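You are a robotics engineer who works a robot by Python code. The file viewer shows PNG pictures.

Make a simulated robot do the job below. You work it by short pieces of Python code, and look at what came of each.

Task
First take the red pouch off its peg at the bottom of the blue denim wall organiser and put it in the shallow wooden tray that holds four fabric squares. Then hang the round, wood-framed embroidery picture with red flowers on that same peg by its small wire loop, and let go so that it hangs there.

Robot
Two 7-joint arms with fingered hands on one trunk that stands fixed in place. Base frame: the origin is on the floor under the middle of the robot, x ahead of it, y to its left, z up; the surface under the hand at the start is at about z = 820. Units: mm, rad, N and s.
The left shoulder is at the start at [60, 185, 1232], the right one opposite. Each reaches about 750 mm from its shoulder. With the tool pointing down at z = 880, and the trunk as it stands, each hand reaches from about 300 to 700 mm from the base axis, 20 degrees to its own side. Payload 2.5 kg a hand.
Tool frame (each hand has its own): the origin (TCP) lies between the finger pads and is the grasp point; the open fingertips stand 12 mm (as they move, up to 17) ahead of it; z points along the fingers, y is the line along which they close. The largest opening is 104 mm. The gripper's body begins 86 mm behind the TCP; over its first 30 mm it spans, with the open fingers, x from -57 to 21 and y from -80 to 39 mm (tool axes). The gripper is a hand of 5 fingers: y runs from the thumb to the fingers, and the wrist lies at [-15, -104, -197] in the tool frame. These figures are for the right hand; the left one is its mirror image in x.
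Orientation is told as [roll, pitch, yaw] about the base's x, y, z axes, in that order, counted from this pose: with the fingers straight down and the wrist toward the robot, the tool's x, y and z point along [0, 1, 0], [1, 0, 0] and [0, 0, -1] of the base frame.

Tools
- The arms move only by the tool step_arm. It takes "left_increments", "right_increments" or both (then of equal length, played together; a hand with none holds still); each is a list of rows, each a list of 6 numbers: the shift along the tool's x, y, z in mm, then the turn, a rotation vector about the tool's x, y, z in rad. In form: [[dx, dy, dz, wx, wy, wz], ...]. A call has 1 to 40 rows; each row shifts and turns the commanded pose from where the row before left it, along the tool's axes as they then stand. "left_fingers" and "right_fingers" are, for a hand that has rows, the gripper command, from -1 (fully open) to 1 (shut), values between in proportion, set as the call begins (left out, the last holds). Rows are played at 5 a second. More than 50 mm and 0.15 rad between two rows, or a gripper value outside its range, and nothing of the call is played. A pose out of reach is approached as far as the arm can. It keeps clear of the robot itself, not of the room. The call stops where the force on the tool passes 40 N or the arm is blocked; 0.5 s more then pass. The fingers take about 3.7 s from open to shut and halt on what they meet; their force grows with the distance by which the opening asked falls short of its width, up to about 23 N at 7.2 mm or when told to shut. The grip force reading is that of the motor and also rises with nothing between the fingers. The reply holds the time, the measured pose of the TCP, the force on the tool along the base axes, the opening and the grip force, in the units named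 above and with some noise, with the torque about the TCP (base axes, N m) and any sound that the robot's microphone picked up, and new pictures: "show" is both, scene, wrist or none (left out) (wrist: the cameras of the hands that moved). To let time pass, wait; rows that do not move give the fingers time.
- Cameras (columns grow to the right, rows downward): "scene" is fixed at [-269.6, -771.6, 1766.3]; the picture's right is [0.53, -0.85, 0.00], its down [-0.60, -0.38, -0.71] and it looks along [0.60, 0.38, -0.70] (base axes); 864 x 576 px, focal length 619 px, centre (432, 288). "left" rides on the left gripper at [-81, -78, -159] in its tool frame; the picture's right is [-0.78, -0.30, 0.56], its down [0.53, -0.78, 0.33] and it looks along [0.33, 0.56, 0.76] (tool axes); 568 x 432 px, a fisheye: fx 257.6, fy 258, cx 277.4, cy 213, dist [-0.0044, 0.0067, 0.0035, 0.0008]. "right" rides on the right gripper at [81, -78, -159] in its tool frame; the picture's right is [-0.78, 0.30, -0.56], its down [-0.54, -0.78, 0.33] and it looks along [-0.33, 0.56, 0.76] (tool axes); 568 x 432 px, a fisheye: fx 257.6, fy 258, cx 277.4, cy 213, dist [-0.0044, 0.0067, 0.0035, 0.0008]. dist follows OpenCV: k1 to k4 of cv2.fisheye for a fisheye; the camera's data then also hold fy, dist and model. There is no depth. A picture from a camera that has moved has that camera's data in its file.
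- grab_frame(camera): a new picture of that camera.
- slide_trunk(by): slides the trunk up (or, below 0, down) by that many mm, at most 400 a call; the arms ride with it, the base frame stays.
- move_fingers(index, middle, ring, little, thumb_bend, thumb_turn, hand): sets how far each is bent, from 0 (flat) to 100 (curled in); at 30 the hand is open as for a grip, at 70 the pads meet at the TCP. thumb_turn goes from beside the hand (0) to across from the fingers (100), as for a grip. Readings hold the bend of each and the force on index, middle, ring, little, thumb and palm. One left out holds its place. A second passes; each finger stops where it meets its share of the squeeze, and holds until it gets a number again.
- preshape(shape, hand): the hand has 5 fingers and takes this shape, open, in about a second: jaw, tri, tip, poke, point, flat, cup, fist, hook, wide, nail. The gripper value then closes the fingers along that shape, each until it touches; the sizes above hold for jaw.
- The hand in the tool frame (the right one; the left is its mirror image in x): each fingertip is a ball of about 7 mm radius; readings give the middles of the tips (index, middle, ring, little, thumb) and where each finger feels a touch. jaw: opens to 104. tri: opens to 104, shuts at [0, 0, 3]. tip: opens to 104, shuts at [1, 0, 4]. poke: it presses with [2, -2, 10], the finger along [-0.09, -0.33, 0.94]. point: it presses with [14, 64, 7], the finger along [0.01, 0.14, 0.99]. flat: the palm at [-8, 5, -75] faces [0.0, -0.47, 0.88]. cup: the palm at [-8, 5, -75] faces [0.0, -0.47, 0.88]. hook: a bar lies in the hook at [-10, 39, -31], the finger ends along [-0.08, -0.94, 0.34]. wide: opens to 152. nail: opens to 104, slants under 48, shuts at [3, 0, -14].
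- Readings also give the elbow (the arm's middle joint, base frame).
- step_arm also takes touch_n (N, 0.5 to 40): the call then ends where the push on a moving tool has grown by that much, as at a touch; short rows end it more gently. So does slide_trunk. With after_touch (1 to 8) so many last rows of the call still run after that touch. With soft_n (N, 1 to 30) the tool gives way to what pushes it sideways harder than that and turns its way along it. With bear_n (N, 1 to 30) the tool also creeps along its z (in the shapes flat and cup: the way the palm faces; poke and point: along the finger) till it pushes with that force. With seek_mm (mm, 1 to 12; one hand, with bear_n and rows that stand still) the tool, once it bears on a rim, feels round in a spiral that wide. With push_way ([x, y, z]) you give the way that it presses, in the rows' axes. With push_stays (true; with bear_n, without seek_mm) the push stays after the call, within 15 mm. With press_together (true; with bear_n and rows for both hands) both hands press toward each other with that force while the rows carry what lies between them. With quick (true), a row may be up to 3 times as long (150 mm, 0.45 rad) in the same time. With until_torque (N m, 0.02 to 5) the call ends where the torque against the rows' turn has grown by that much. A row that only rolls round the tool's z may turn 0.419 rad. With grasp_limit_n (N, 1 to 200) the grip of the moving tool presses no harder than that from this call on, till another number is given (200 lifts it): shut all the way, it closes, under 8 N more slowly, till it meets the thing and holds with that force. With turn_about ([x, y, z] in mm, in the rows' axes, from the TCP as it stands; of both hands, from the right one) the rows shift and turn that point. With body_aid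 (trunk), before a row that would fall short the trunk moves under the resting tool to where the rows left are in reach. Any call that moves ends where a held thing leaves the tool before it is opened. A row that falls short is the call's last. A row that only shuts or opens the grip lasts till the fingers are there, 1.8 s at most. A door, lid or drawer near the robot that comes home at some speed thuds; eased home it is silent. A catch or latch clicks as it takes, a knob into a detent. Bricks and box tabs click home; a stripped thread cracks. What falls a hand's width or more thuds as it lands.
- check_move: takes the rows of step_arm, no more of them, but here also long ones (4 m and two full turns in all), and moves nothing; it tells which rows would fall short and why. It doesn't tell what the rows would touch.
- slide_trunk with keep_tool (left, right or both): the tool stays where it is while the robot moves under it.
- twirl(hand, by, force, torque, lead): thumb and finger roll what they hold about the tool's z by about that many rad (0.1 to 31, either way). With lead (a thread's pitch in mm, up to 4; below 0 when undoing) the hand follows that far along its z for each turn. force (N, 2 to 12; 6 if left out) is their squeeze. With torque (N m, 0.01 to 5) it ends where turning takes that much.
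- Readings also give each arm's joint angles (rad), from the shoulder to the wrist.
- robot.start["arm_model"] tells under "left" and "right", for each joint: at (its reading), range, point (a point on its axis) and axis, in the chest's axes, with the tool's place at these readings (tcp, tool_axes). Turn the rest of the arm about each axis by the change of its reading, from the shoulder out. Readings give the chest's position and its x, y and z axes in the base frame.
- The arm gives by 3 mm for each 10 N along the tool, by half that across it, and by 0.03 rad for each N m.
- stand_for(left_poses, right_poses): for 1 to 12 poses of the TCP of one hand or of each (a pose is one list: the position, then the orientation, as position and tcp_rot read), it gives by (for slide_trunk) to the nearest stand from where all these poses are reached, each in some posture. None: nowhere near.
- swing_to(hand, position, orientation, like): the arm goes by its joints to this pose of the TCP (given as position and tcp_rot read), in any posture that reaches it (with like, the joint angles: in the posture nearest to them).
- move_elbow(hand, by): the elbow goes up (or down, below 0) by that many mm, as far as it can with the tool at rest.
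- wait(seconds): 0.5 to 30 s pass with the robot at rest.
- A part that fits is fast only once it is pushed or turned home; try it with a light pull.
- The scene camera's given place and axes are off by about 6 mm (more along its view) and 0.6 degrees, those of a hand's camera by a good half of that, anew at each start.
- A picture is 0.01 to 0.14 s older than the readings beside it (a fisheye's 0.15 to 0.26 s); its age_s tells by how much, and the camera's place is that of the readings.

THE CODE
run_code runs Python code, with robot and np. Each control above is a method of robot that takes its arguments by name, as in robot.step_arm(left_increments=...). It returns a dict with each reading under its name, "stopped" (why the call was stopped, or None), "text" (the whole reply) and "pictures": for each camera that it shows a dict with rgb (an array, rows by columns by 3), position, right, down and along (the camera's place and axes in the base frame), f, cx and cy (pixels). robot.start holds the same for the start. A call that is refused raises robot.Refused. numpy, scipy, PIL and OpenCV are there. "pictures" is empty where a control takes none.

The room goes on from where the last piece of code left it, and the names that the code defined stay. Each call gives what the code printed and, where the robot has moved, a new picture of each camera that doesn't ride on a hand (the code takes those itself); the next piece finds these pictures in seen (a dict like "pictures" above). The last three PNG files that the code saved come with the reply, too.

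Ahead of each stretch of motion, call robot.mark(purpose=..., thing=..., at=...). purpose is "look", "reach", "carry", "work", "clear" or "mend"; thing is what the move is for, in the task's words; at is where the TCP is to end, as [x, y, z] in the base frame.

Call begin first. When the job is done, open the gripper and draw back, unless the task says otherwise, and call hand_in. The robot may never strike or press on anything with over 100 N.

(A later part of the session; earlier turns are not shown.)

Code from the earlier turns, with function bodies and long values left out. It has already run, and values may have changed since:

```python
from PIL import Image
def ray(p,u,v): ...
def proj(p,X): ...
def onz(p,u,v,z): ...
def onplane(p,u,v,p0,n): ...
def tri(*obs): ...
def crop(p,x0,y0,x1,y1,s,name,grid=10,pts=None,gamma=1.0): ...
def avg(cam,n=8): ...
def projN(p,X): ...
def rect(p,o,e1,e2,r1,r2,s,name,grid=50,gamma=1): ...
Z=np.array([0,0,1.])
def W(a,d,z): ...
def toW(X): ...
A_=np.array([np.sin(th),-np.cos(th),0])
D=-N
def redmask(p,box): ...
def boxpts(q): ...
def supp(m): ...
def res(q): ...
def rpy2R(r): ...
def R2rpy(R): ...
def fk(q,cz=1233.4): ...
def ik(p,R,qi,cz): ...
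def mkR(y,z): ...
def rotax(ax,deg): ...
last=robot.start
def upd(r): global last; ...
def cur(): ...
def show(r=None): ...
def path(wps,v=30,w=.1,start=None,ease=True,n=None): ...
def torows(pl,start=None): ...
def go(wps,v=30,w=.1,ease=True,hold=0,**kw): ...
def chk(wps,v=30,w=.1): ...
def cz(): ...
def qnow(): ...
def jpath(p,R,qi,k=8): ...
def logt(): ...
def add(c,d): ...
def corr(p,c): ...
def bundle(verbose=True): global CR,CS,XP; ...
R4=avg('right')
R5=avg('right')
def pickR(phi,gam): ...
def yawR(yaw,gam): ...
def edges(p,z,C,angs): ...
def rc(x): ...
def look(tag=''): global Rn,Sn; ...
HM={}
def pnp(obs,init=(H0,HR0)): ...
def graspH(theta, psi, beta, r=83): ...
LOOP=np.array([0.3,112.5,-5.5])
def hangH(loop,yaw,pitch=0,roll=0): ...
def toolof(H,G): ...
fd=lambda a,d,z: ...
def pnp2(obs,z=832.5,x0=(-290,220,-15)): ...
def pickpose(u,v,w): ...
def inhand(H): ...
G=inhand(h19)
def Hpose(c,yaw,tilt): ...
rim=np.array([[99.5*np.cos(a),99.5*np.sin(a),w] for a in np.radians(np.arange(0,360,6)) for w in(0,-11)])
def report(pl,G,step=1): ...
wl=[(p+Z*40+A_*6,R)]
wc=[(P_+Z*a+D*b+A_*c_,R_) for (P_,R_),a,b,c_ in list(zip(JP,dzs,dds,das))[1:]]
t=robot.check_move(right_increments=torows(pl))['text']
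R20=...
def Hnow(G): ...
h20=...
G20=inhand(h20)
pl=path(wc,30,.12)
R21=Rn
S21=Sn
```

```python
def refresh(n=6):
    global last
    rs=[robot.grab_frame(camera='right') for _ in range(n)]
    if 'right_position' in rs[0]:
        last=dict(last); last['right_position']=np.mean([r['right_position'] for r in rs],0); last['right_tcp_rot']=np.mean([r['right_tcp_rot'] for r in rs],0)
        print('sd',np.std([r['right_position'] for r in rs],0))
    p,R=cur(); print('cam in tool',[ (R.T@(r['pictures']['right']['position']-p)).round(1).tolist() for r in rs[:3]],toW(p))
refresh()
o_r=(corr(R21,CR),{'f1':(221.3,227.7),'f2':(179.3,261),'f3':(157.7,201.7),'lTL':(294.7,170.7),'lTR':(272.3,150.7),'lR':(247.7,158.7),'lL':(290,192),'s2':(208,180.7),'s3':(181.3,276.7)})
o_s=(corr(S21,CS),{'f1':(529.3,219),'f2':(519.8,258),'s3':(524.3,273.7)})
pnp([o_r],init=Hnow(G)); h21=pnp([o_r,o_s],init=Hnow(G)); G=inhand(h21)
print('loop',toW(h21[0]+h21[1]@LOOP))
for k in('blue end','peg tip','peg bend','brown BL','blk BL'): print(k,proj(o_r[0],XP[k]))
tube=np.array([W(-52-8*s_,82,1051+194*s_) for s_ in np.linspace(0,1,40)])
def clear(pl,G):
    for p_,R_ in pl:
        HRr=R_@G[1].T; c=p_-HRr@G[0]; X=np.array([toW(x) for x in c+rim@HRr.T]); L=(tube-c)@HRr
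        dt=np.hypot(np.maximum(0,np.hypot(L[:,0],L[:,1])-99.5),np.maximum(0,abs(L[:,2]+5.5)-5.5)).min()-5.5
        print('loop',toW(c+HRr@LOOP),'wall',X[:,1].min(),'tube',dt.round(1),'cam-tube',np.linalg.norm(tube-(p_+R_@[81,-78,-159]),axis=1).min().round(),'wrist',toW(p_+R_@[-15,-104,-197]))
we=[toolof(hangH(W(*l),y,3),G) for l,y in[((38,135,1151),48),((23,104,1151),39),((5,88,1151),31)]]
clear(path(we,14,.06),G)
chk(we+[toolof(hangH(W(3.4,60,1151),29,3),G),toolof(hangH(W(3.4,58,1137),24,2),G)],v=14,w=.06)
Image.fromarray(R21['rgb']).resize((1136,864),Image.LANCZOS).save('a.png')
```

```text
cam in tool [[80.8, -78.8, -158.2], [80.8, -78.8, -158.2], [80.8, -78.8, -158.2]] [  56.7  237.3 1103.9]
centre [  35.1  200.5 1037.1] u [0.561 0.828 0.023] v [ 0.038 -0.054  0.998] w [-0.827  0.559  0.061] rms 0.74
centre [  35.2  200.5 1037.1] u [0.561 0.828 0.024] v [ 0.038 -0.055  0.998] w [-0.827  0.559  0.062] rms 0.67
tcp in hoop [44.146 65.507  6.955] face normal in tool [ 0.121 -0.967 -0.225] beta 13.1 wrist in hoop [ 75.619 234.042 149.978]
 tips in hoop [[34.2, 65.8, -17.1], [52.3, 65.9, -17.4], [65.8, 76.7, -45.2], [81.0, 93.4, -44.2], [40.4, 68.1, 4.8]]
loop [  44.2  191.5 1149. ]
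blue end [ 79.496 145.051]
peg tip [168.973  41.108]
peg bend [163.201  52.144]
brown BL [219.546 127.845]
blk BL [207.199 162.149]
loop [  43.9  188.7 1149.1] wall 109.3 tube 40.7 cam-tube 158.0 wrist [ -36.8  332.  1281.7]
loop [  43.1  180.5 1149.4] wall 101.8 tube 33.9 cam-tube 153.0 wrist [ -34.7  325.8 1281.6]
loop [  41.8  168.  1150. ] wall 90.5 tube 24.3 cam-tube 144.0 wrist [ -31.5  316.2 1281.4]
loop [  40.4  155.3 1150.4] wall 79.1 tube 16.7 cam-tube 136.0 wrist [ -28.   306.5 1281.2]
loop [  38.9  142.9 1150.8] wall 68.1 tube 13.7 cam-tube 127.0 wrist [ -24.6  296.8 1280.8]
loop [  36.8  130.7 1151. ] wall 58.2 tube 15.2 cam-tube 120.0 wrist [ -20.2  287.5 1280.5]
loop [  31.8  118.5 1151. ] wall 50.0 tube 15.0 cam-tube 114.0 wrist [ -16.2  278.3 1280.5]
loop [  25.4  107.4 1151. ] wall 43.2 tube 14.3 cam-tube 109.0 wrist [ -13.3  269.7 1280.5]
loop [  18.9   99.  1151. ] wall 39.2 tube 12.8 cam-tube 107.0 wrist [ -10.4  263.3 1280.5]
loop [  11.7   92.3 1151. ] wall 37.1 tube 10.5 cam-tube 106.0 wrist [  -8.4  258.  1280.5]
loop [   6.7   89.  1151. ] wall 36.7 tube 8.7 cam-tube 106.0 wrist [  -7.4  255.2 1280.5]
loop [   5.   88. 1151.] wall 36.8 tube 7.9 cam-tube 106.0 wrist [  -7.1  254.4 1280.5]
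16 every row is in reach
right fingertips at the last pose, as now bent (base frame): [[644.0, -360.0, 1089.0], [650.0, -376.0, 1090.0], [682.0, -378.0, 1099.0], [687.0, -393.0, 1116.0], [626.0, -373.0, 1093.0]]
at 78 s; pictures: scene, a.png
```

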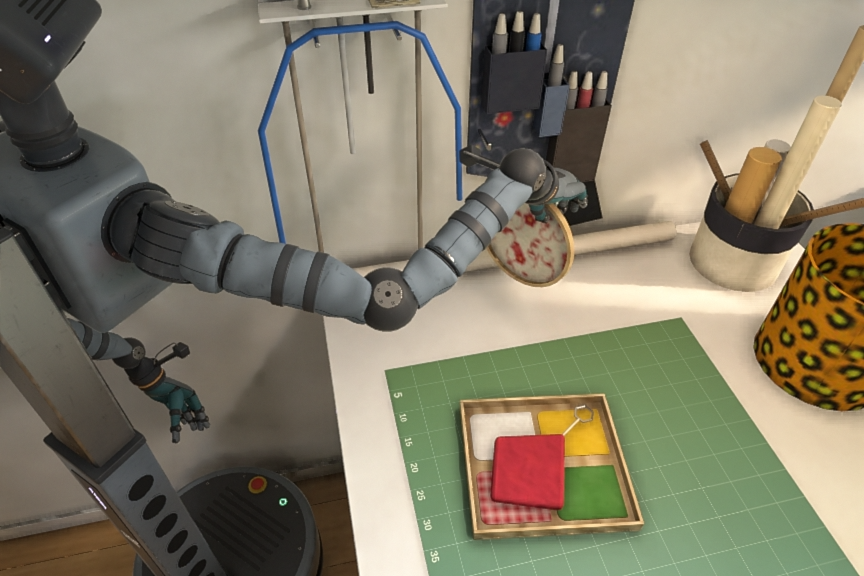

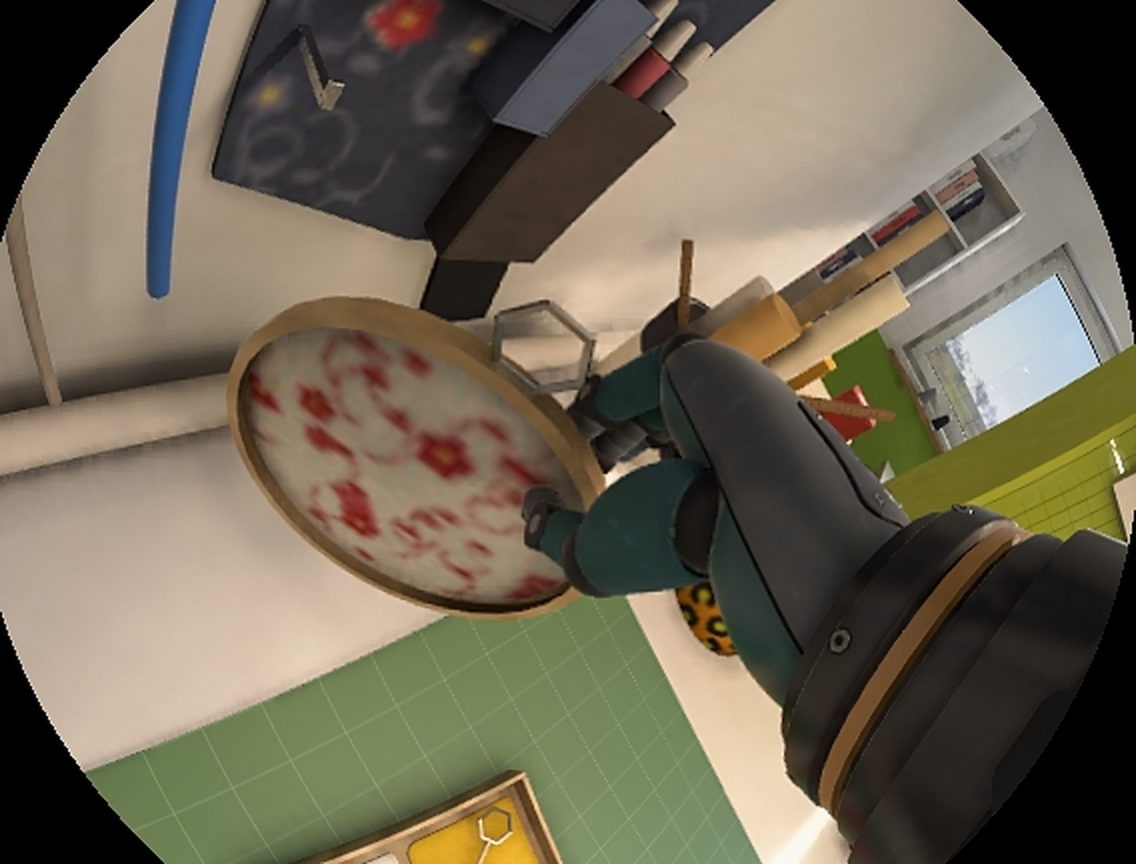

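```python
we=[toolof(hangH(W(*l),y,3),G) for l,y in[((38,135,1151),48),((22,103,1151),39),((4,86,1150.5),32)]]
go(we,v=13,w=.055)
R22=avg('right'); S22=avg('scene'); Hn=Hnow(G); print('loop',toW(Hn[0]+Hn[1]@LOOP))
PT_=[XP['peg tip'],XP['peg bend'],XP['peg root']]+[Hn[0]+Hn[1]@HM[k] for k in HM]
crop(corr(R22,CR),200,50,330,210,7,'a.png',gamma=.7,pts=PT_)
crop(corr(S22,CS),430,100,550,250,7,'b.png',gamma=.8,pts=PT_)
Image.fromarray(R22['rgb']).resize((1136,864),Image.LANCZOS).save('c.png')
```

```text
13 rows
t 81.0 stop None W [  34.   121.3 1103.8] rot [0.0, -0.179, 0.346] F [0.2, -0.5, 0.1] M [0.0, 0.01, 0.0]
  gap 7.6 grip 8.6 bend [55.0, 57.0, 37.0, 36.0, 75.0, 100.0] ff [5.1, 3.0, 0.0, 0.1, 8.0, 0.0]
  tips [[7.0, 24.5, 5.3], [-11.1, 22.7, 4.9], [-27.9, 50.3, 0.4], [-43.0, 51.3, -16.4], [3.4, 3.1, -2.0]] q [1.183, 0.826, -0.468, 0.857, 1.257, -1.255, -0.606] elb [-232.4  358.8 1203.5] chest [3.6, -1.6, 1257.7]
   right_touch [[7.0, 18.7, 4.1], [-9.6, 17.3, 3.5], None, None, [2.5, 7.3, -1.0]]
   right joints allow a turn about the tool's z of [2.094, -0.175]
loop [   4.8   85.5 1150.2]
at 81 s; pictures: scene, a.png, b.png, c.png
```

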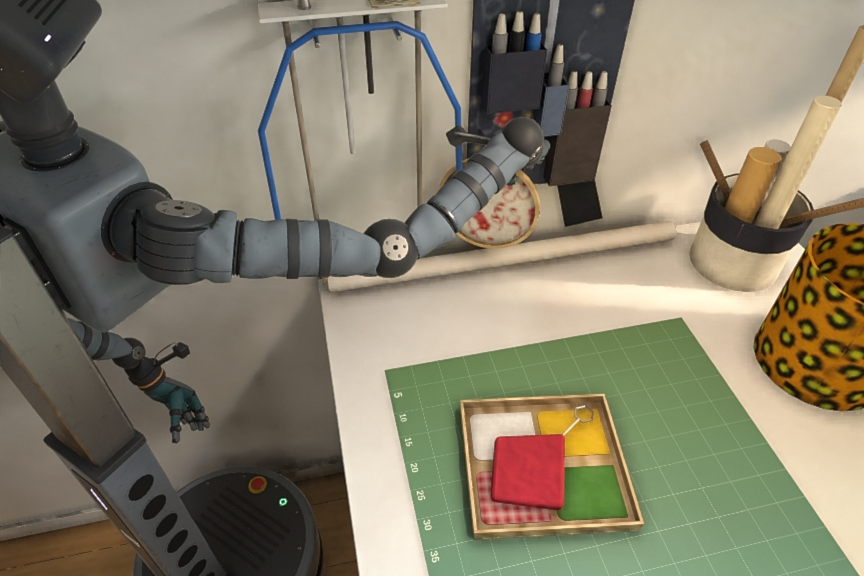

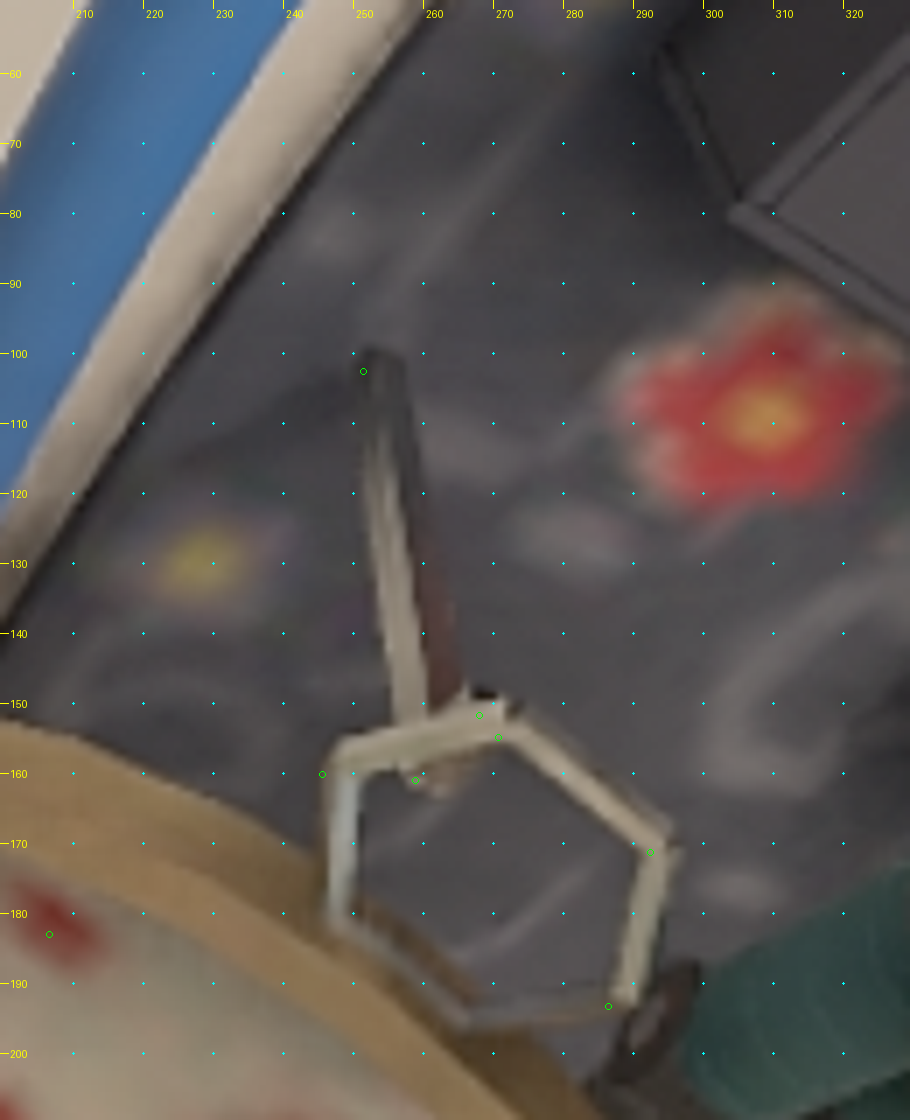

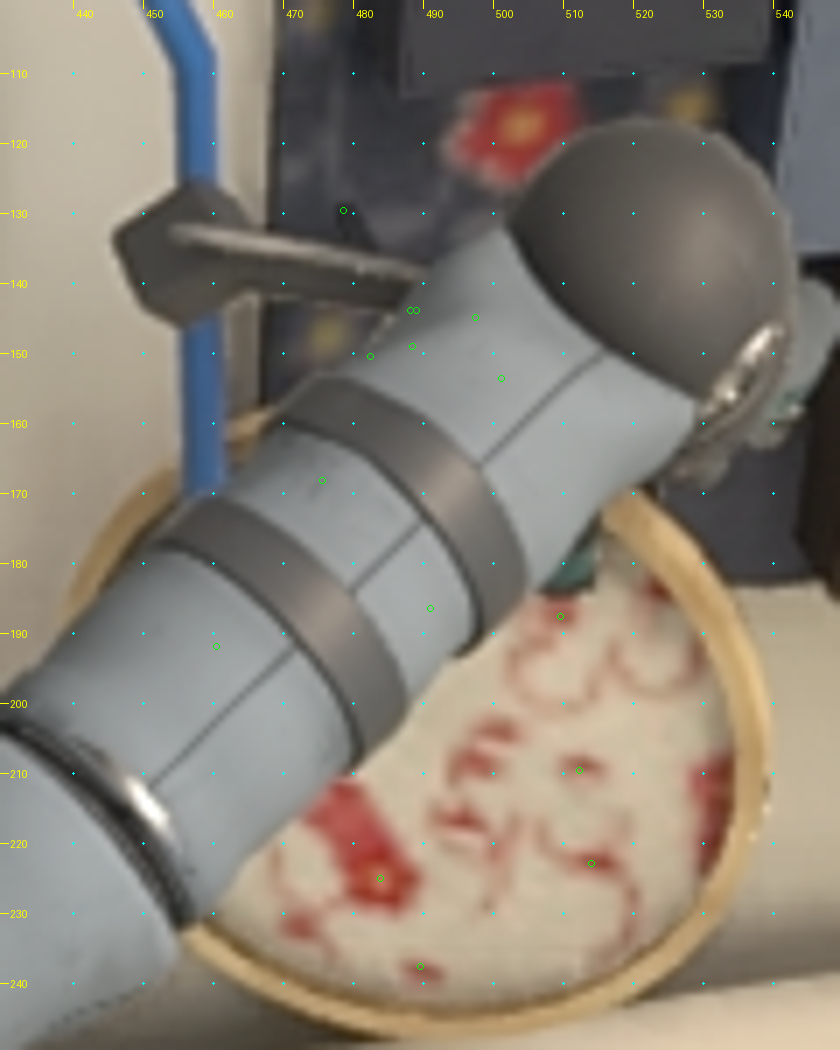

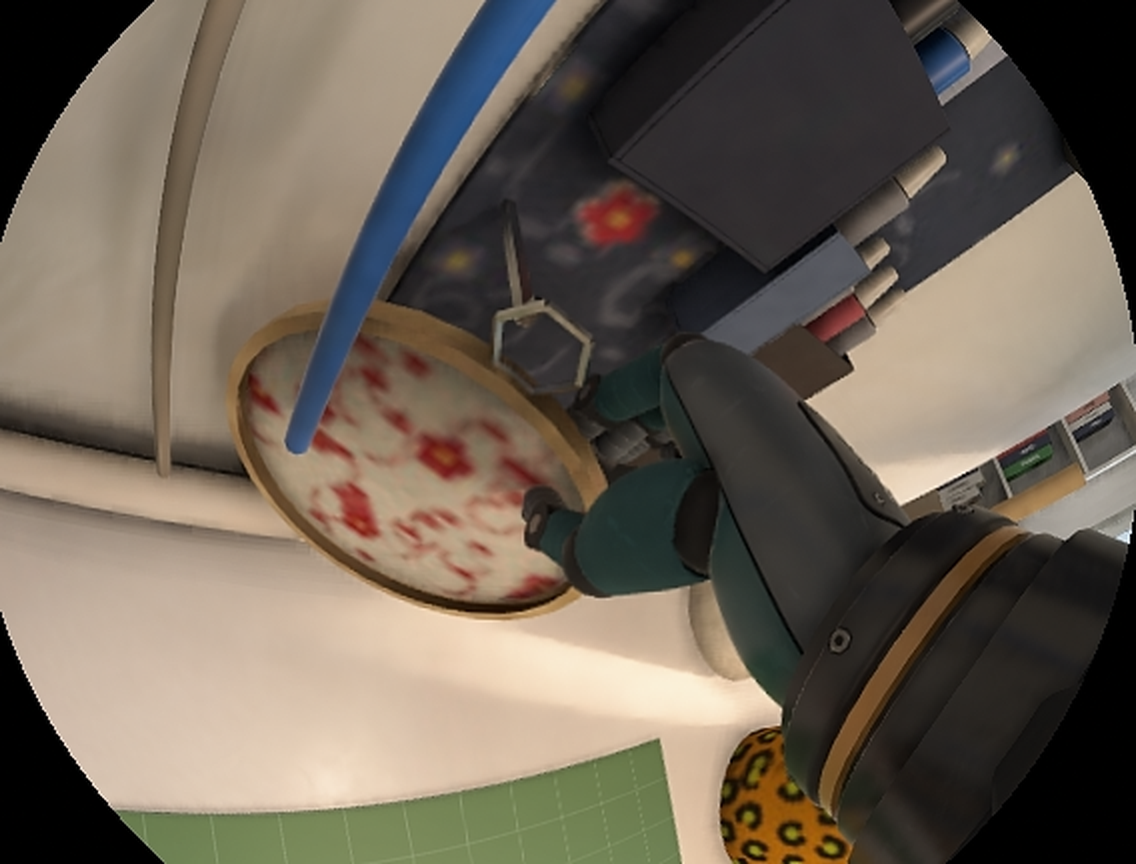

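```python
w3=[toolof(hangH(W(3.0,59,1150.8),29,3),G)]
clear(path(w3,10,.06),G)
go(w3,v=5,w=.02,touch_n=4)
def look2():
    global Rn,Sn,Hn
    Rn=avg('right',6); Sn=avg('scene',6); Hn=Hnow(G); print('loop',toW(Hn[0]+Hn[1]@LOOP))
    PT_=[XP['peg tip'],XP['peg bend'],XP['peg root']]+[Hn[0]+Hn[1]@HM[k] for k in HM]
    crop(corr(Rn,CR),220,100,330,230,8,'a.png',gamma=.7,pts=PT_)
    crop(corr(Sn,CS),420,100,550,260,6,'b.png',gamma=.8)
    Image.fromarray(Rn['rgb']).resize((1136,864),Image.LANCZOS).save('c.png')
look2(); R23=Rn
```

```text
loop [   4.4   80.5 1150.3] wall 28.1 tube 14.9 cam-tube 99.0 wrist [  -9.5  247.1 1279.4]
loop [   3.9   72.2 1150.5] wall 21.4 tube 20.8 cam-tube 92.0 wrist [  -7.1  238.9 1279.7]
loop [   3.3   64.  1150.7] wall 14.7 tube 26.8 cam-tube 85.0 wrist [  -4.7  230.7 1280.1]
loop [   3.    59.  1150.8] wall 10.7 tube 30.5 cam-tube 80.0 wrist [  -3.3  225.7 1280.3]
7 rows
t 82.7 stop None W [  33.2   95.  1105. ] rot [0.007, -0.172, 0.398] F [-0.7, -0.5, 0.0] M [-0.01, 0.04, 0.0]
  gap 7.6 grip 7.9 bend [55.0, 57.0, 37.0, 36.0, 75.0, 100.0] ff [5.1, 3.1, 0.0, 0.0, 8.0, 0.0]
  tips [[7.0, 24.5, 5.3], [-11.1, 22.7, 4.9], [-27.9, 50.3, 0.4], [-43.0, 51.3, -16.4], [3.4, 3.1, -2.0]] q [1.283, 0.728, -0.496, 0.696, 1.237, -1.258, -0.696] elb [-232.   331.1 1213.4] chest [3.8, -1.4, 1257.7]
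   right_touch [[6.3, 19.5, 4.9], [-10.2, 17.4, 3.4], None, None, [1.2, 7.8, -0.8]]
   right joints allow a turn about the tool's z of [1.92, -0.175]
loop [   2.5   60.6 1151.5]
at 83 s; pictures: scene, a.png, b.png, c.png
```

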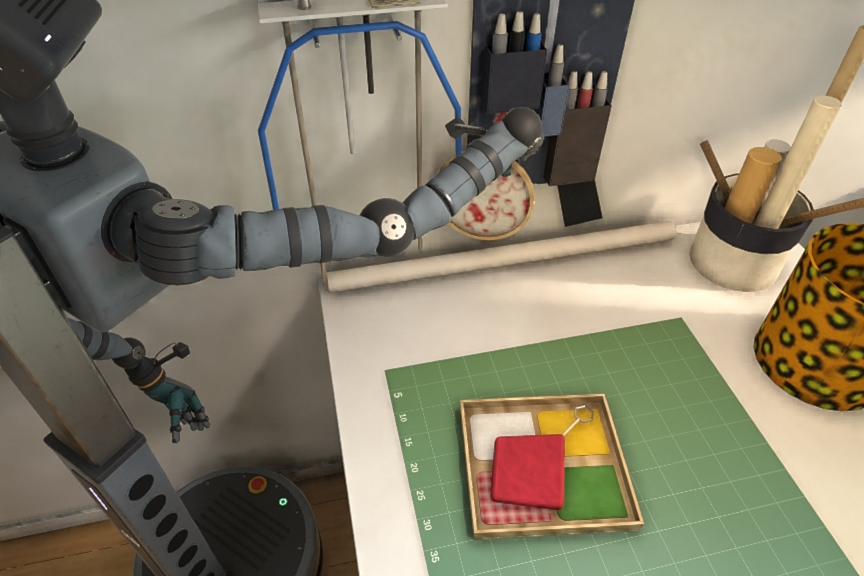

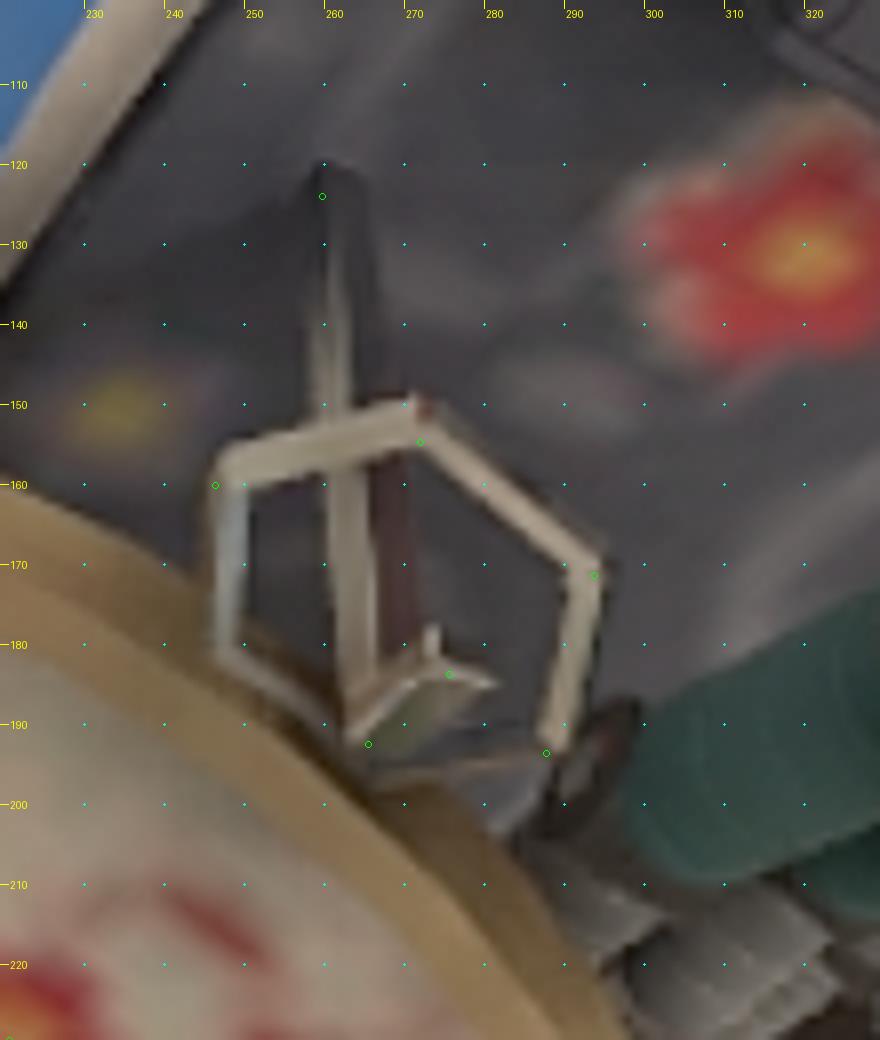

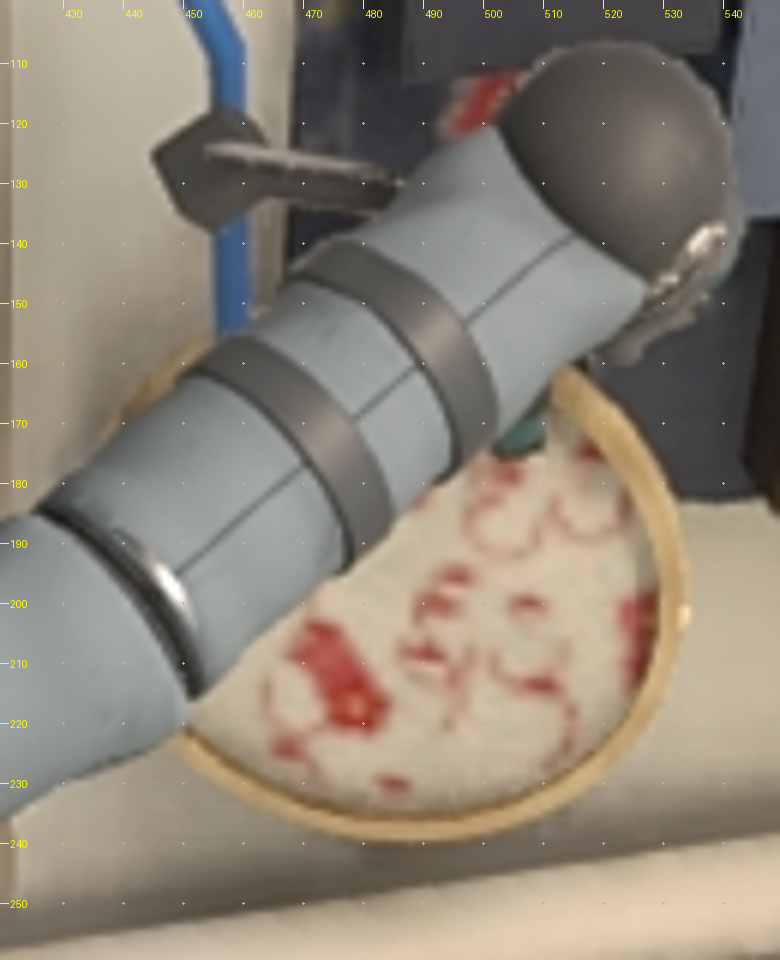

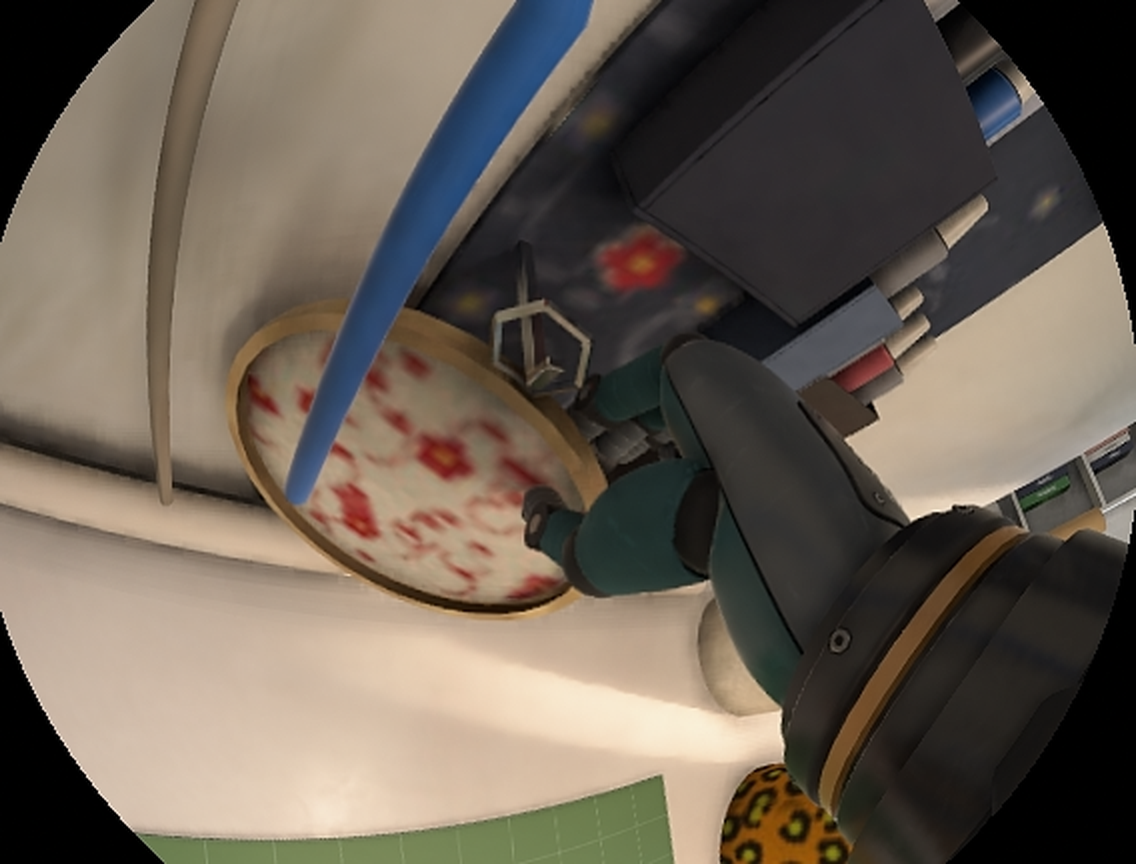

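```python
for y_ in(21,23,25):
    w4=[toolof(hangH(W(3.0,53,1146),y_+2,2),G),toolof(hangH(W(3.0,50,1137.5),y_,1),G)]
    t=robot.check_move(right_increments=torows(path(w4,4,.025)))['text'].split('\n')[0]; print(y_,t)
    if t.startswith('every'): break
clear(path(w4,8,.05),G)
go(w4,v=4,w=.025,touch_n=4)
look2(); R24=Rn
```

```text
21 every row is in reach
loop [   2.8   58.7 1151.2] wall 11.9 tube 29.9 cam-tube 81.0 wrist [   0.3  225.9 1280.3]
loop [   3.1   55.5 1149.2] wall 11.8 tube 32.3 cam-tube 81.0 wrist [   6.9  223.5 1277.2]
loop [   3.    53.1 1146.1] wall 12.4 tube 33.8 cam-tube 82.0 wrist [  13.1  221.6 1273. ]
loop [   3.1   50.9 1141. ] wall 11.3 tube 36.2 cam-tube 82.0 wrist [  16.7  220.5 1266.1]
loop [   3.    50.  1137.5] wall 10.9 tube 37.1 cam-tube 83.0 wrist [  18.4  220.1 1261.7]
9 rows
t 86.9 stop None W [  37.5   78.3 1092. ] rot [-0.01, -0.204, 0.535] F [0.0, -0.5, -0.7] M [-0.02, -0.03, -0.03]
  gap 7.6 grip 7.9 bend [56.0, 57.0, 37.0, 36.0, 75.0, 100.0] ff [5.0, 2.9, 0.0, 0.1, 8.0, 0.1]
  tips [[6.9, 23.2, 6.6], [-11.1, 22.7, 4.9], [-27.9, 50.3, 0.4], [-43.0, 51.3, -16.4], [3.4, 3.1, -2.0]] q [1.487, 0.581, -0.482, 0.211, 1.265, -1.236, -1.103] elb [-236.5  289.4 1256. ] chest [2.7, -1.4, 1255.2]
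   right_touch [[6.6, 19.0, 5.3], [-9.1, 17.1, 3.9], None, None, [1.5, 7.9, -0.5]]
   right joints allow a turn about the tool's z of [0.0, 0.0]
loop [   1.4   49.6 1138.4]
at 87 s; pictures: scene, a.png, b.png, c.png
```

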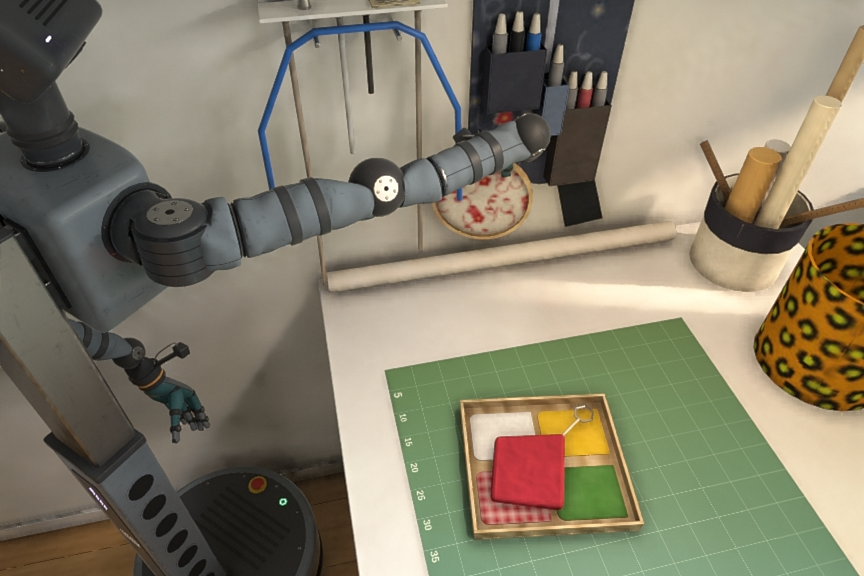

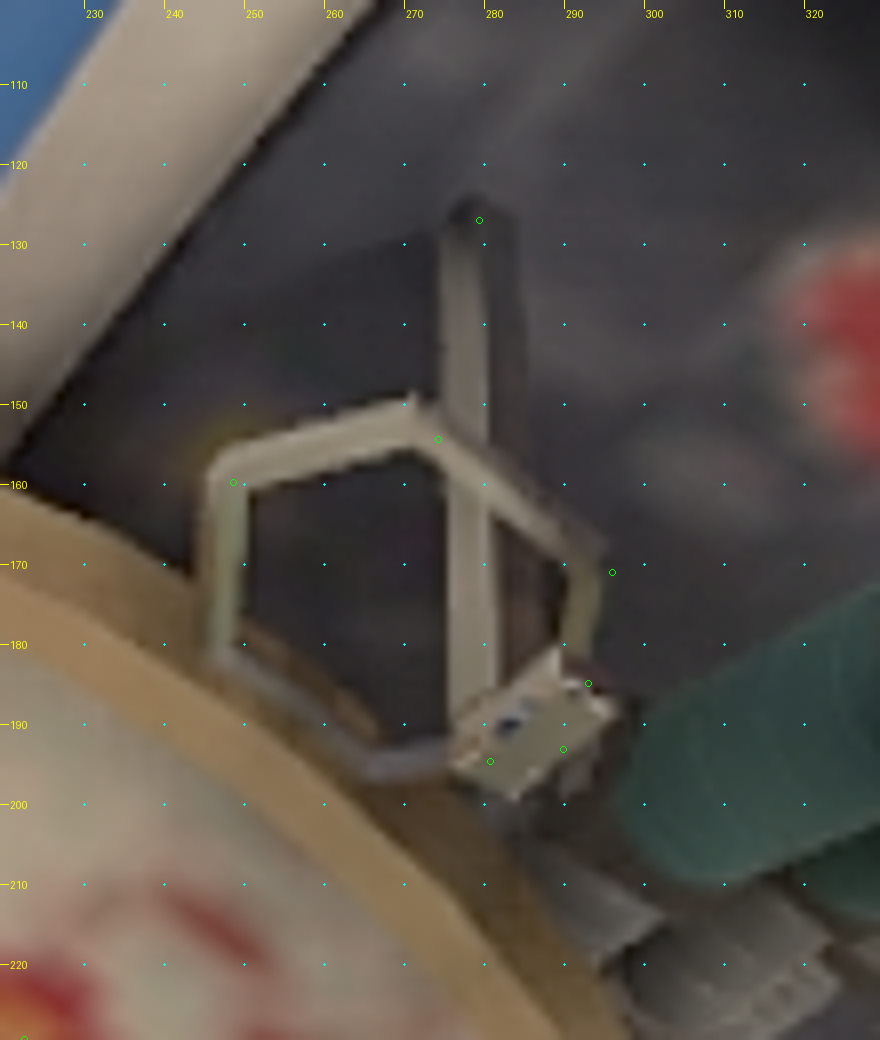

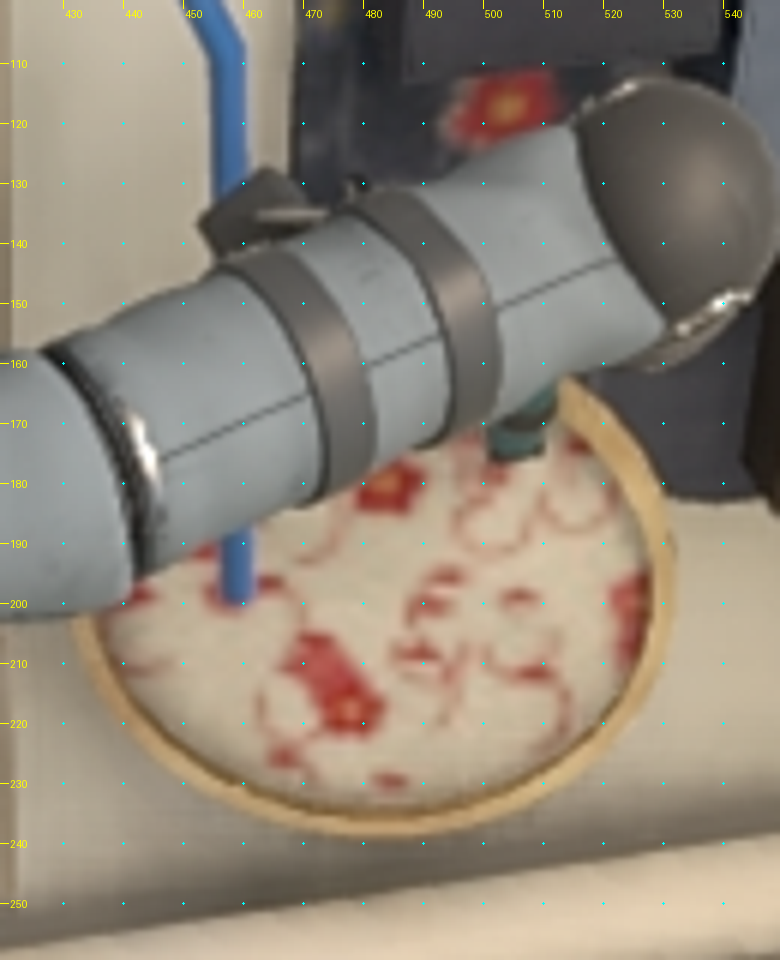

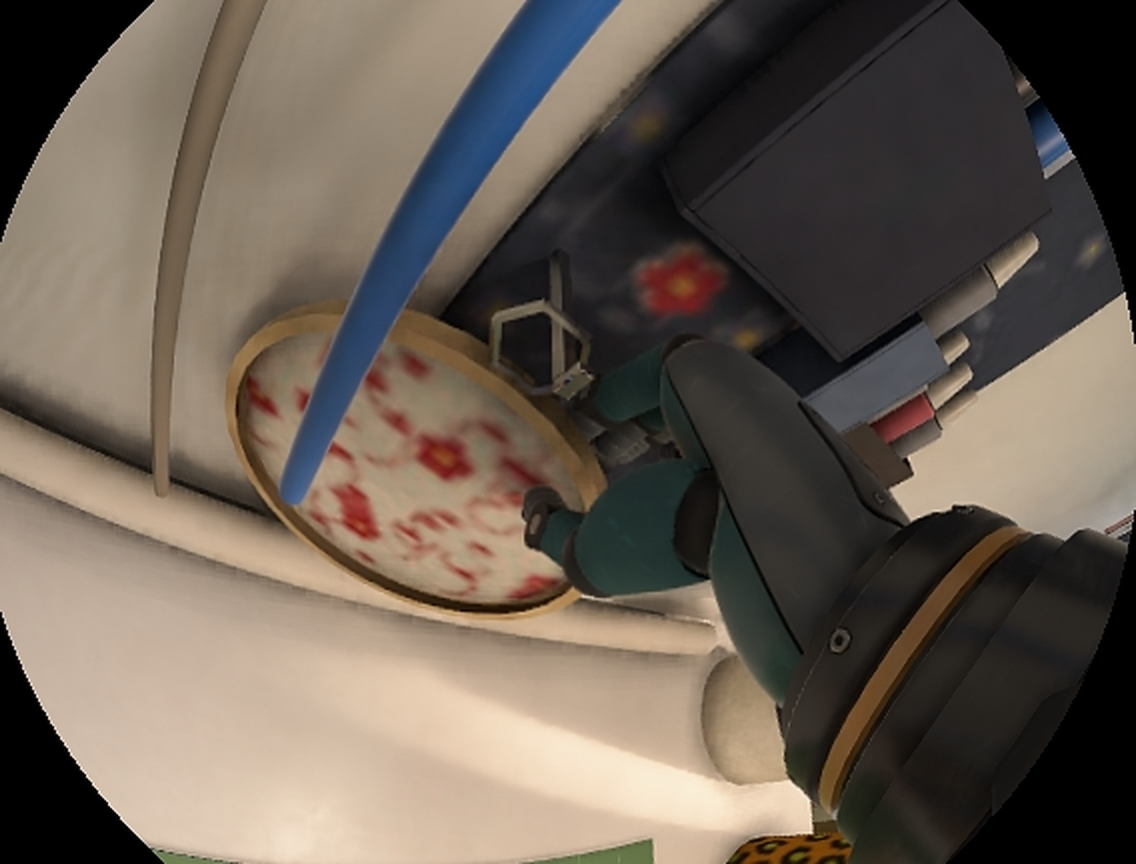

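```python
robot.mark(purpose='clear',thing='embroidery picture',at=[float(x) for x in W(-40,260,1170)])
upd(robot.move_fingers(hand='right',index=42,middle=42)); show()
look2(); R25=Rn; S25=Sn
crop(corr(Rn,CR),90,120,340,330,4,'a.png',grid=20,gamma=.7)
```

```text
t 87.9 stop None W [  37.3   78.4 1092.4] rot [-0.008, -0.204, 0.535] F [0.1, -0.7, 0.2] M [-0.03, 0.03, 0.01]
  gap 26.1 grip 0.1 bend [42.0, 42.0, 37.0, 36.0, 75.0, 100.0] ff [0.0, 0.0, 0.0, 0.0, 0.0, 0.0]
  tips [[5.9, 43.6, 4.6], [-11.2, 43.4, 4.0], [-27.9, 50.3, 0.4], [-43.0, 51.3, -16.4], [1.5, 3.6, -2.5]] q [1.487, 0.581, -0.482, 0.211, 1.265, -1.236, -1.103] elb [-236.5  289.4 1256. ] chest [2.6, -1.4, 1255.2]
   right_mean force [0.0, -0.19, 0.02]
loop [   1.2   49.7 1138.9]
at 88 s; pictures: scene, b.png, c.png, a.png
```

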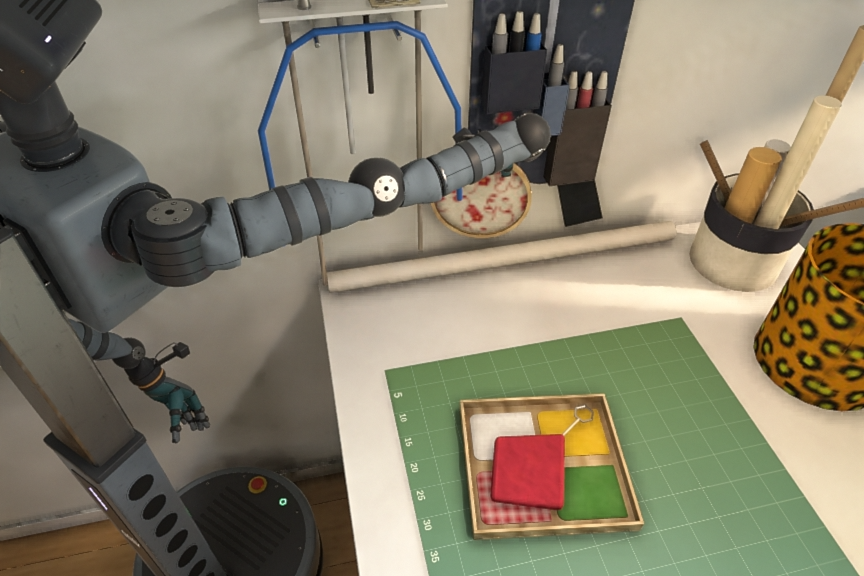

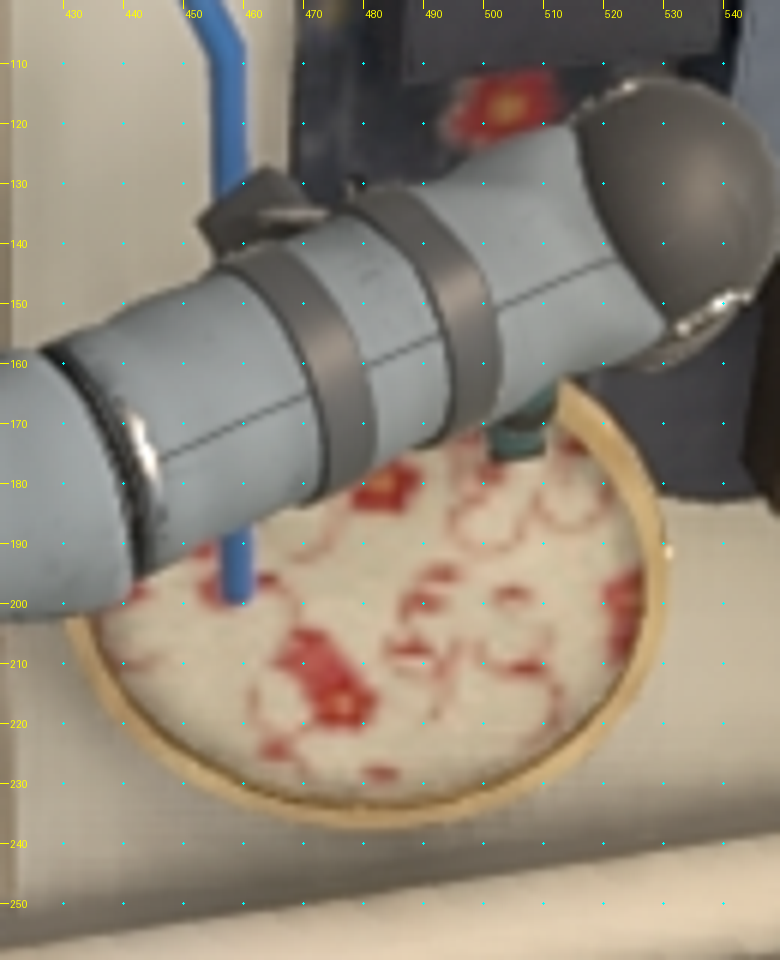

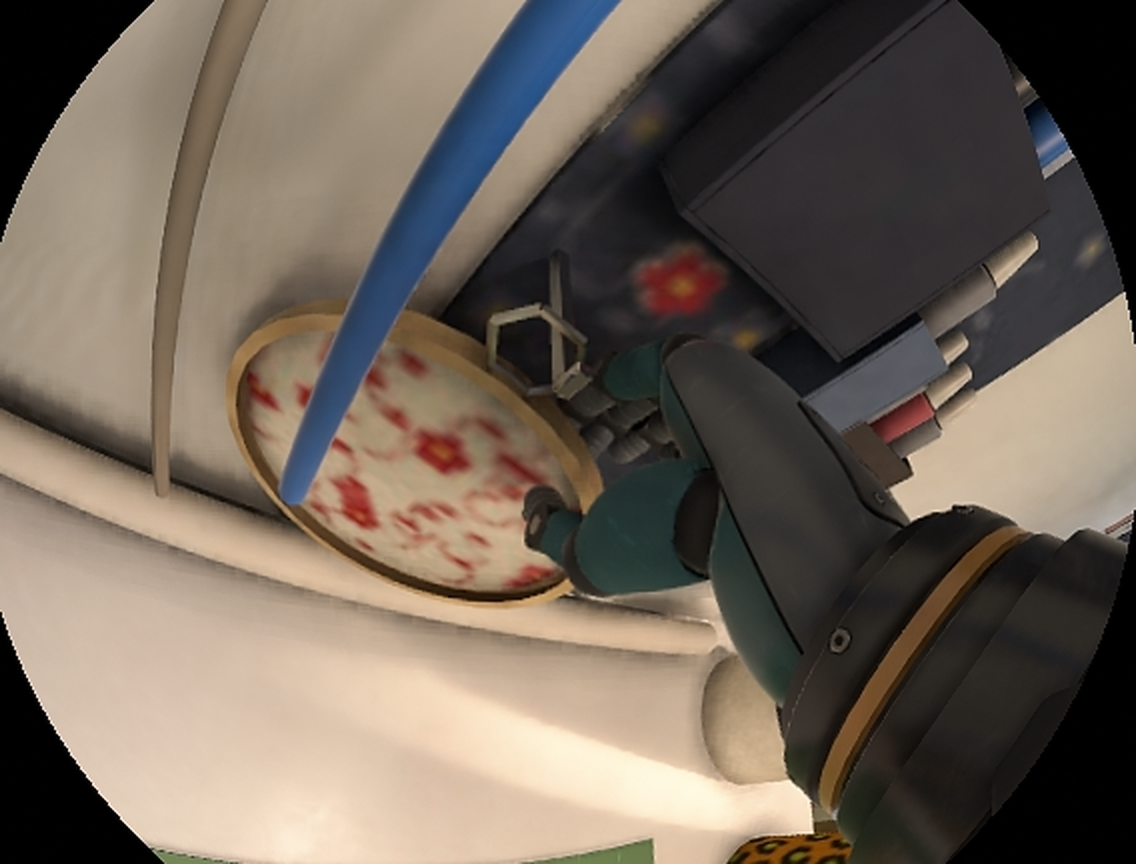

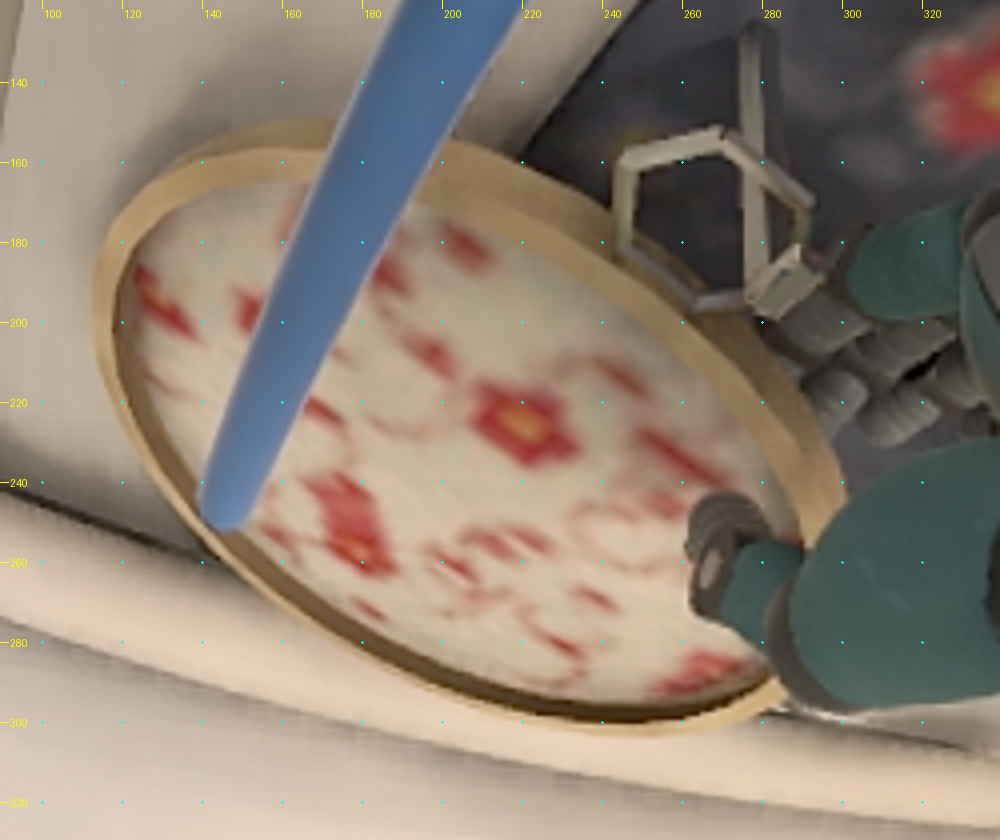

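```python
o_r=(corr(R25,CR),{'f1':(220.3,225),'f2':(178,256.7),'lTL':(291,171.5),'lTR':(270,153),'lR':(246,160),'s2':(206.3,181.5),'s3':(181.7,271.5)})
o_s=(corr(S25,CS),{'f1':(483,179.7),'f2':(476.7,216.7),'s3':(483,228.3),'s1':(505,198.5),'s5':(506.7,210.7)})
h25=pnp([o_r,o_s],init=Hnow(G)); inhand(h25); print('loop',toW(h25[0]+h25[1]@LOOP))
pc=toW(tri((corr(R4,CR),177,71),(corr(R5,CR),161.5,109.5),(corr(R22,CR),304,80))[0]); print('pocket corner',pc)
p,R=cur()
def seg(a,b,r,n=5): return [(np.array(a)*(1-s)+np.array(b)*s,r) for s in np.linspace(0,1,n)]
HB=[]
for x,y in[(6,43.6),(-11,43.4),(-28,50.3)]: HB+=seg((x,y,4),(x,y+7,-8),7.5)+seg((x,y+7,-8),(x+1,y+5,-34),8.5)+seg((x+1,y+5,-34),(x+3,25,-86),10.5)
HB+=seg((-43,51,-16),(-45,52,-50),8)+seg((-45,52,-50),(-45,25,-90),10)+seg((0,-13,3),(2,-26,-22),10)+seg((2,-26,-22),(3,-35,-55),12)+seg((10,20,-88),(8,-10,-110),15)
Hf=hangH(h25[0]+h25[1]@LOOP,4,0)
wo=[(p+D*3+Z*20-A_*1,R),(p+D*14+Z*42,R),(p+D*50+Z*66+A_*2,rotax(Z,-4)@R),(p+D*190+Z*60-A_*40,rotax(Z,-20)@R)]
st=(p-D*9-A_*3,R); pl=path(wo,16,.1,start=st)
for p_,R_ in pl[:12]:
    X=np.array([p_+R_@h for h,_ in HB]); rr=np.array([r for _,r in HB]); Wc=np.array([toW(x) for x in X]); o=[]
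    for H_ in(Hf,h25):
        L=(X-H_[0])@H_[1]
        o+=[(np.hypot(np.maximum(0,np.hypot(L[:,0],L[:,1])-99.5),np.maximum(0,abs(L[:,2]+5.5)-5.5))-rr).min(),(np.hypot(np.maximum(0,np.hypot(L[:,0],L[:,1]-112.5)-19),L[:,2]+5.5)-rr).min()]
    dp=(np.hypot(np.maximum(0,Wc[:,1]-pc[1]),np.maximum(0,pc[2]-Wc[:,2]))-rr).min()
    print(toW(p_),'hoop,loop',np.round(o),'pocket',dp.round(),'wall',(Wc[:,1]-rr-4).min().round())
print(robot.check_move(right_increments=torows([st]+pl))['text'].split('\n')[0])
```

```text
centre [  -2.    50.8 1022.4] u [ 0.948  0.318 -0.008] v [0.009 0.    1.   ] w [-0.318  0.948  0.003] rms 0.62
tcp in hoop [45.439 70.367 13.818] face normal in tool [ 0.072 -0.976 -0.205] beta 11.9 wrist in hoop [ 67.793 242.154 154.672]
 tips in hoop [[36.4, 74.7, -29.3], [53.4, 75.5, -30.2], [69.6, 80.7, -37.4], [84.5, 97.6, -36.0], [43.7, 73.5, 10.9]]
loop [   1.    45.7 1134.9]
pocket corner [   5.2   39.  1202.6]
[  34.5   70.5 1094.1] hoop,loop [ 5. 10.  9. 12.] pocket 18.0 wall 10.0
[  35.1   73.8 1099.3] hoop,loop [ 2. 11. 12. 13.] pocket 18.0 wall 13.0
[  36.    79.  1108.1] hoop,loop [ 0. 14. 10. 17.] pocket 18.0 wall 19.0
[  36.7   85.5 1121.2] hoop,loop [ 4. 16.  8. 18.] pocket 16.0 wall 25.0
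[  37.3   92.7 1134.7] hoop,loop [17. 16. 18. 16.] pocket 14.0 wall 32.0
[  38.2  103.9 1146.3] hoop,loop [30. 23. 30. 22.] pocket 17.0 wall 44.0
[  39.   117.9 1155.7] hoop,loop [43. 36. 42. 34.] pocket 27.0 wall 58.0
[  39.2  132.  1158.4] hoop,loop [53. 48. 50. 45.] pocket 42.0 wall 72.0
[  38.4  145.9 1158.4] hoop,loop [62. 59. 57. 56.] pocket 56.0 wall 86.0
[  36.6  160.  1158.3] hoop,loop [73. 72. 67. 68.] pocket 70.0 wall 101.0
[  33.8  174.3 1158.1] hoop,loop [85. 84. 78. 81.] pocket 84.0 wall 116.0
[  30.1  189.  1157.8] hoop,loop [98. 96. 90. 93.] pocket 99.0 wall 131.0
every row is in reach
at 88 s; pictures: scene
```

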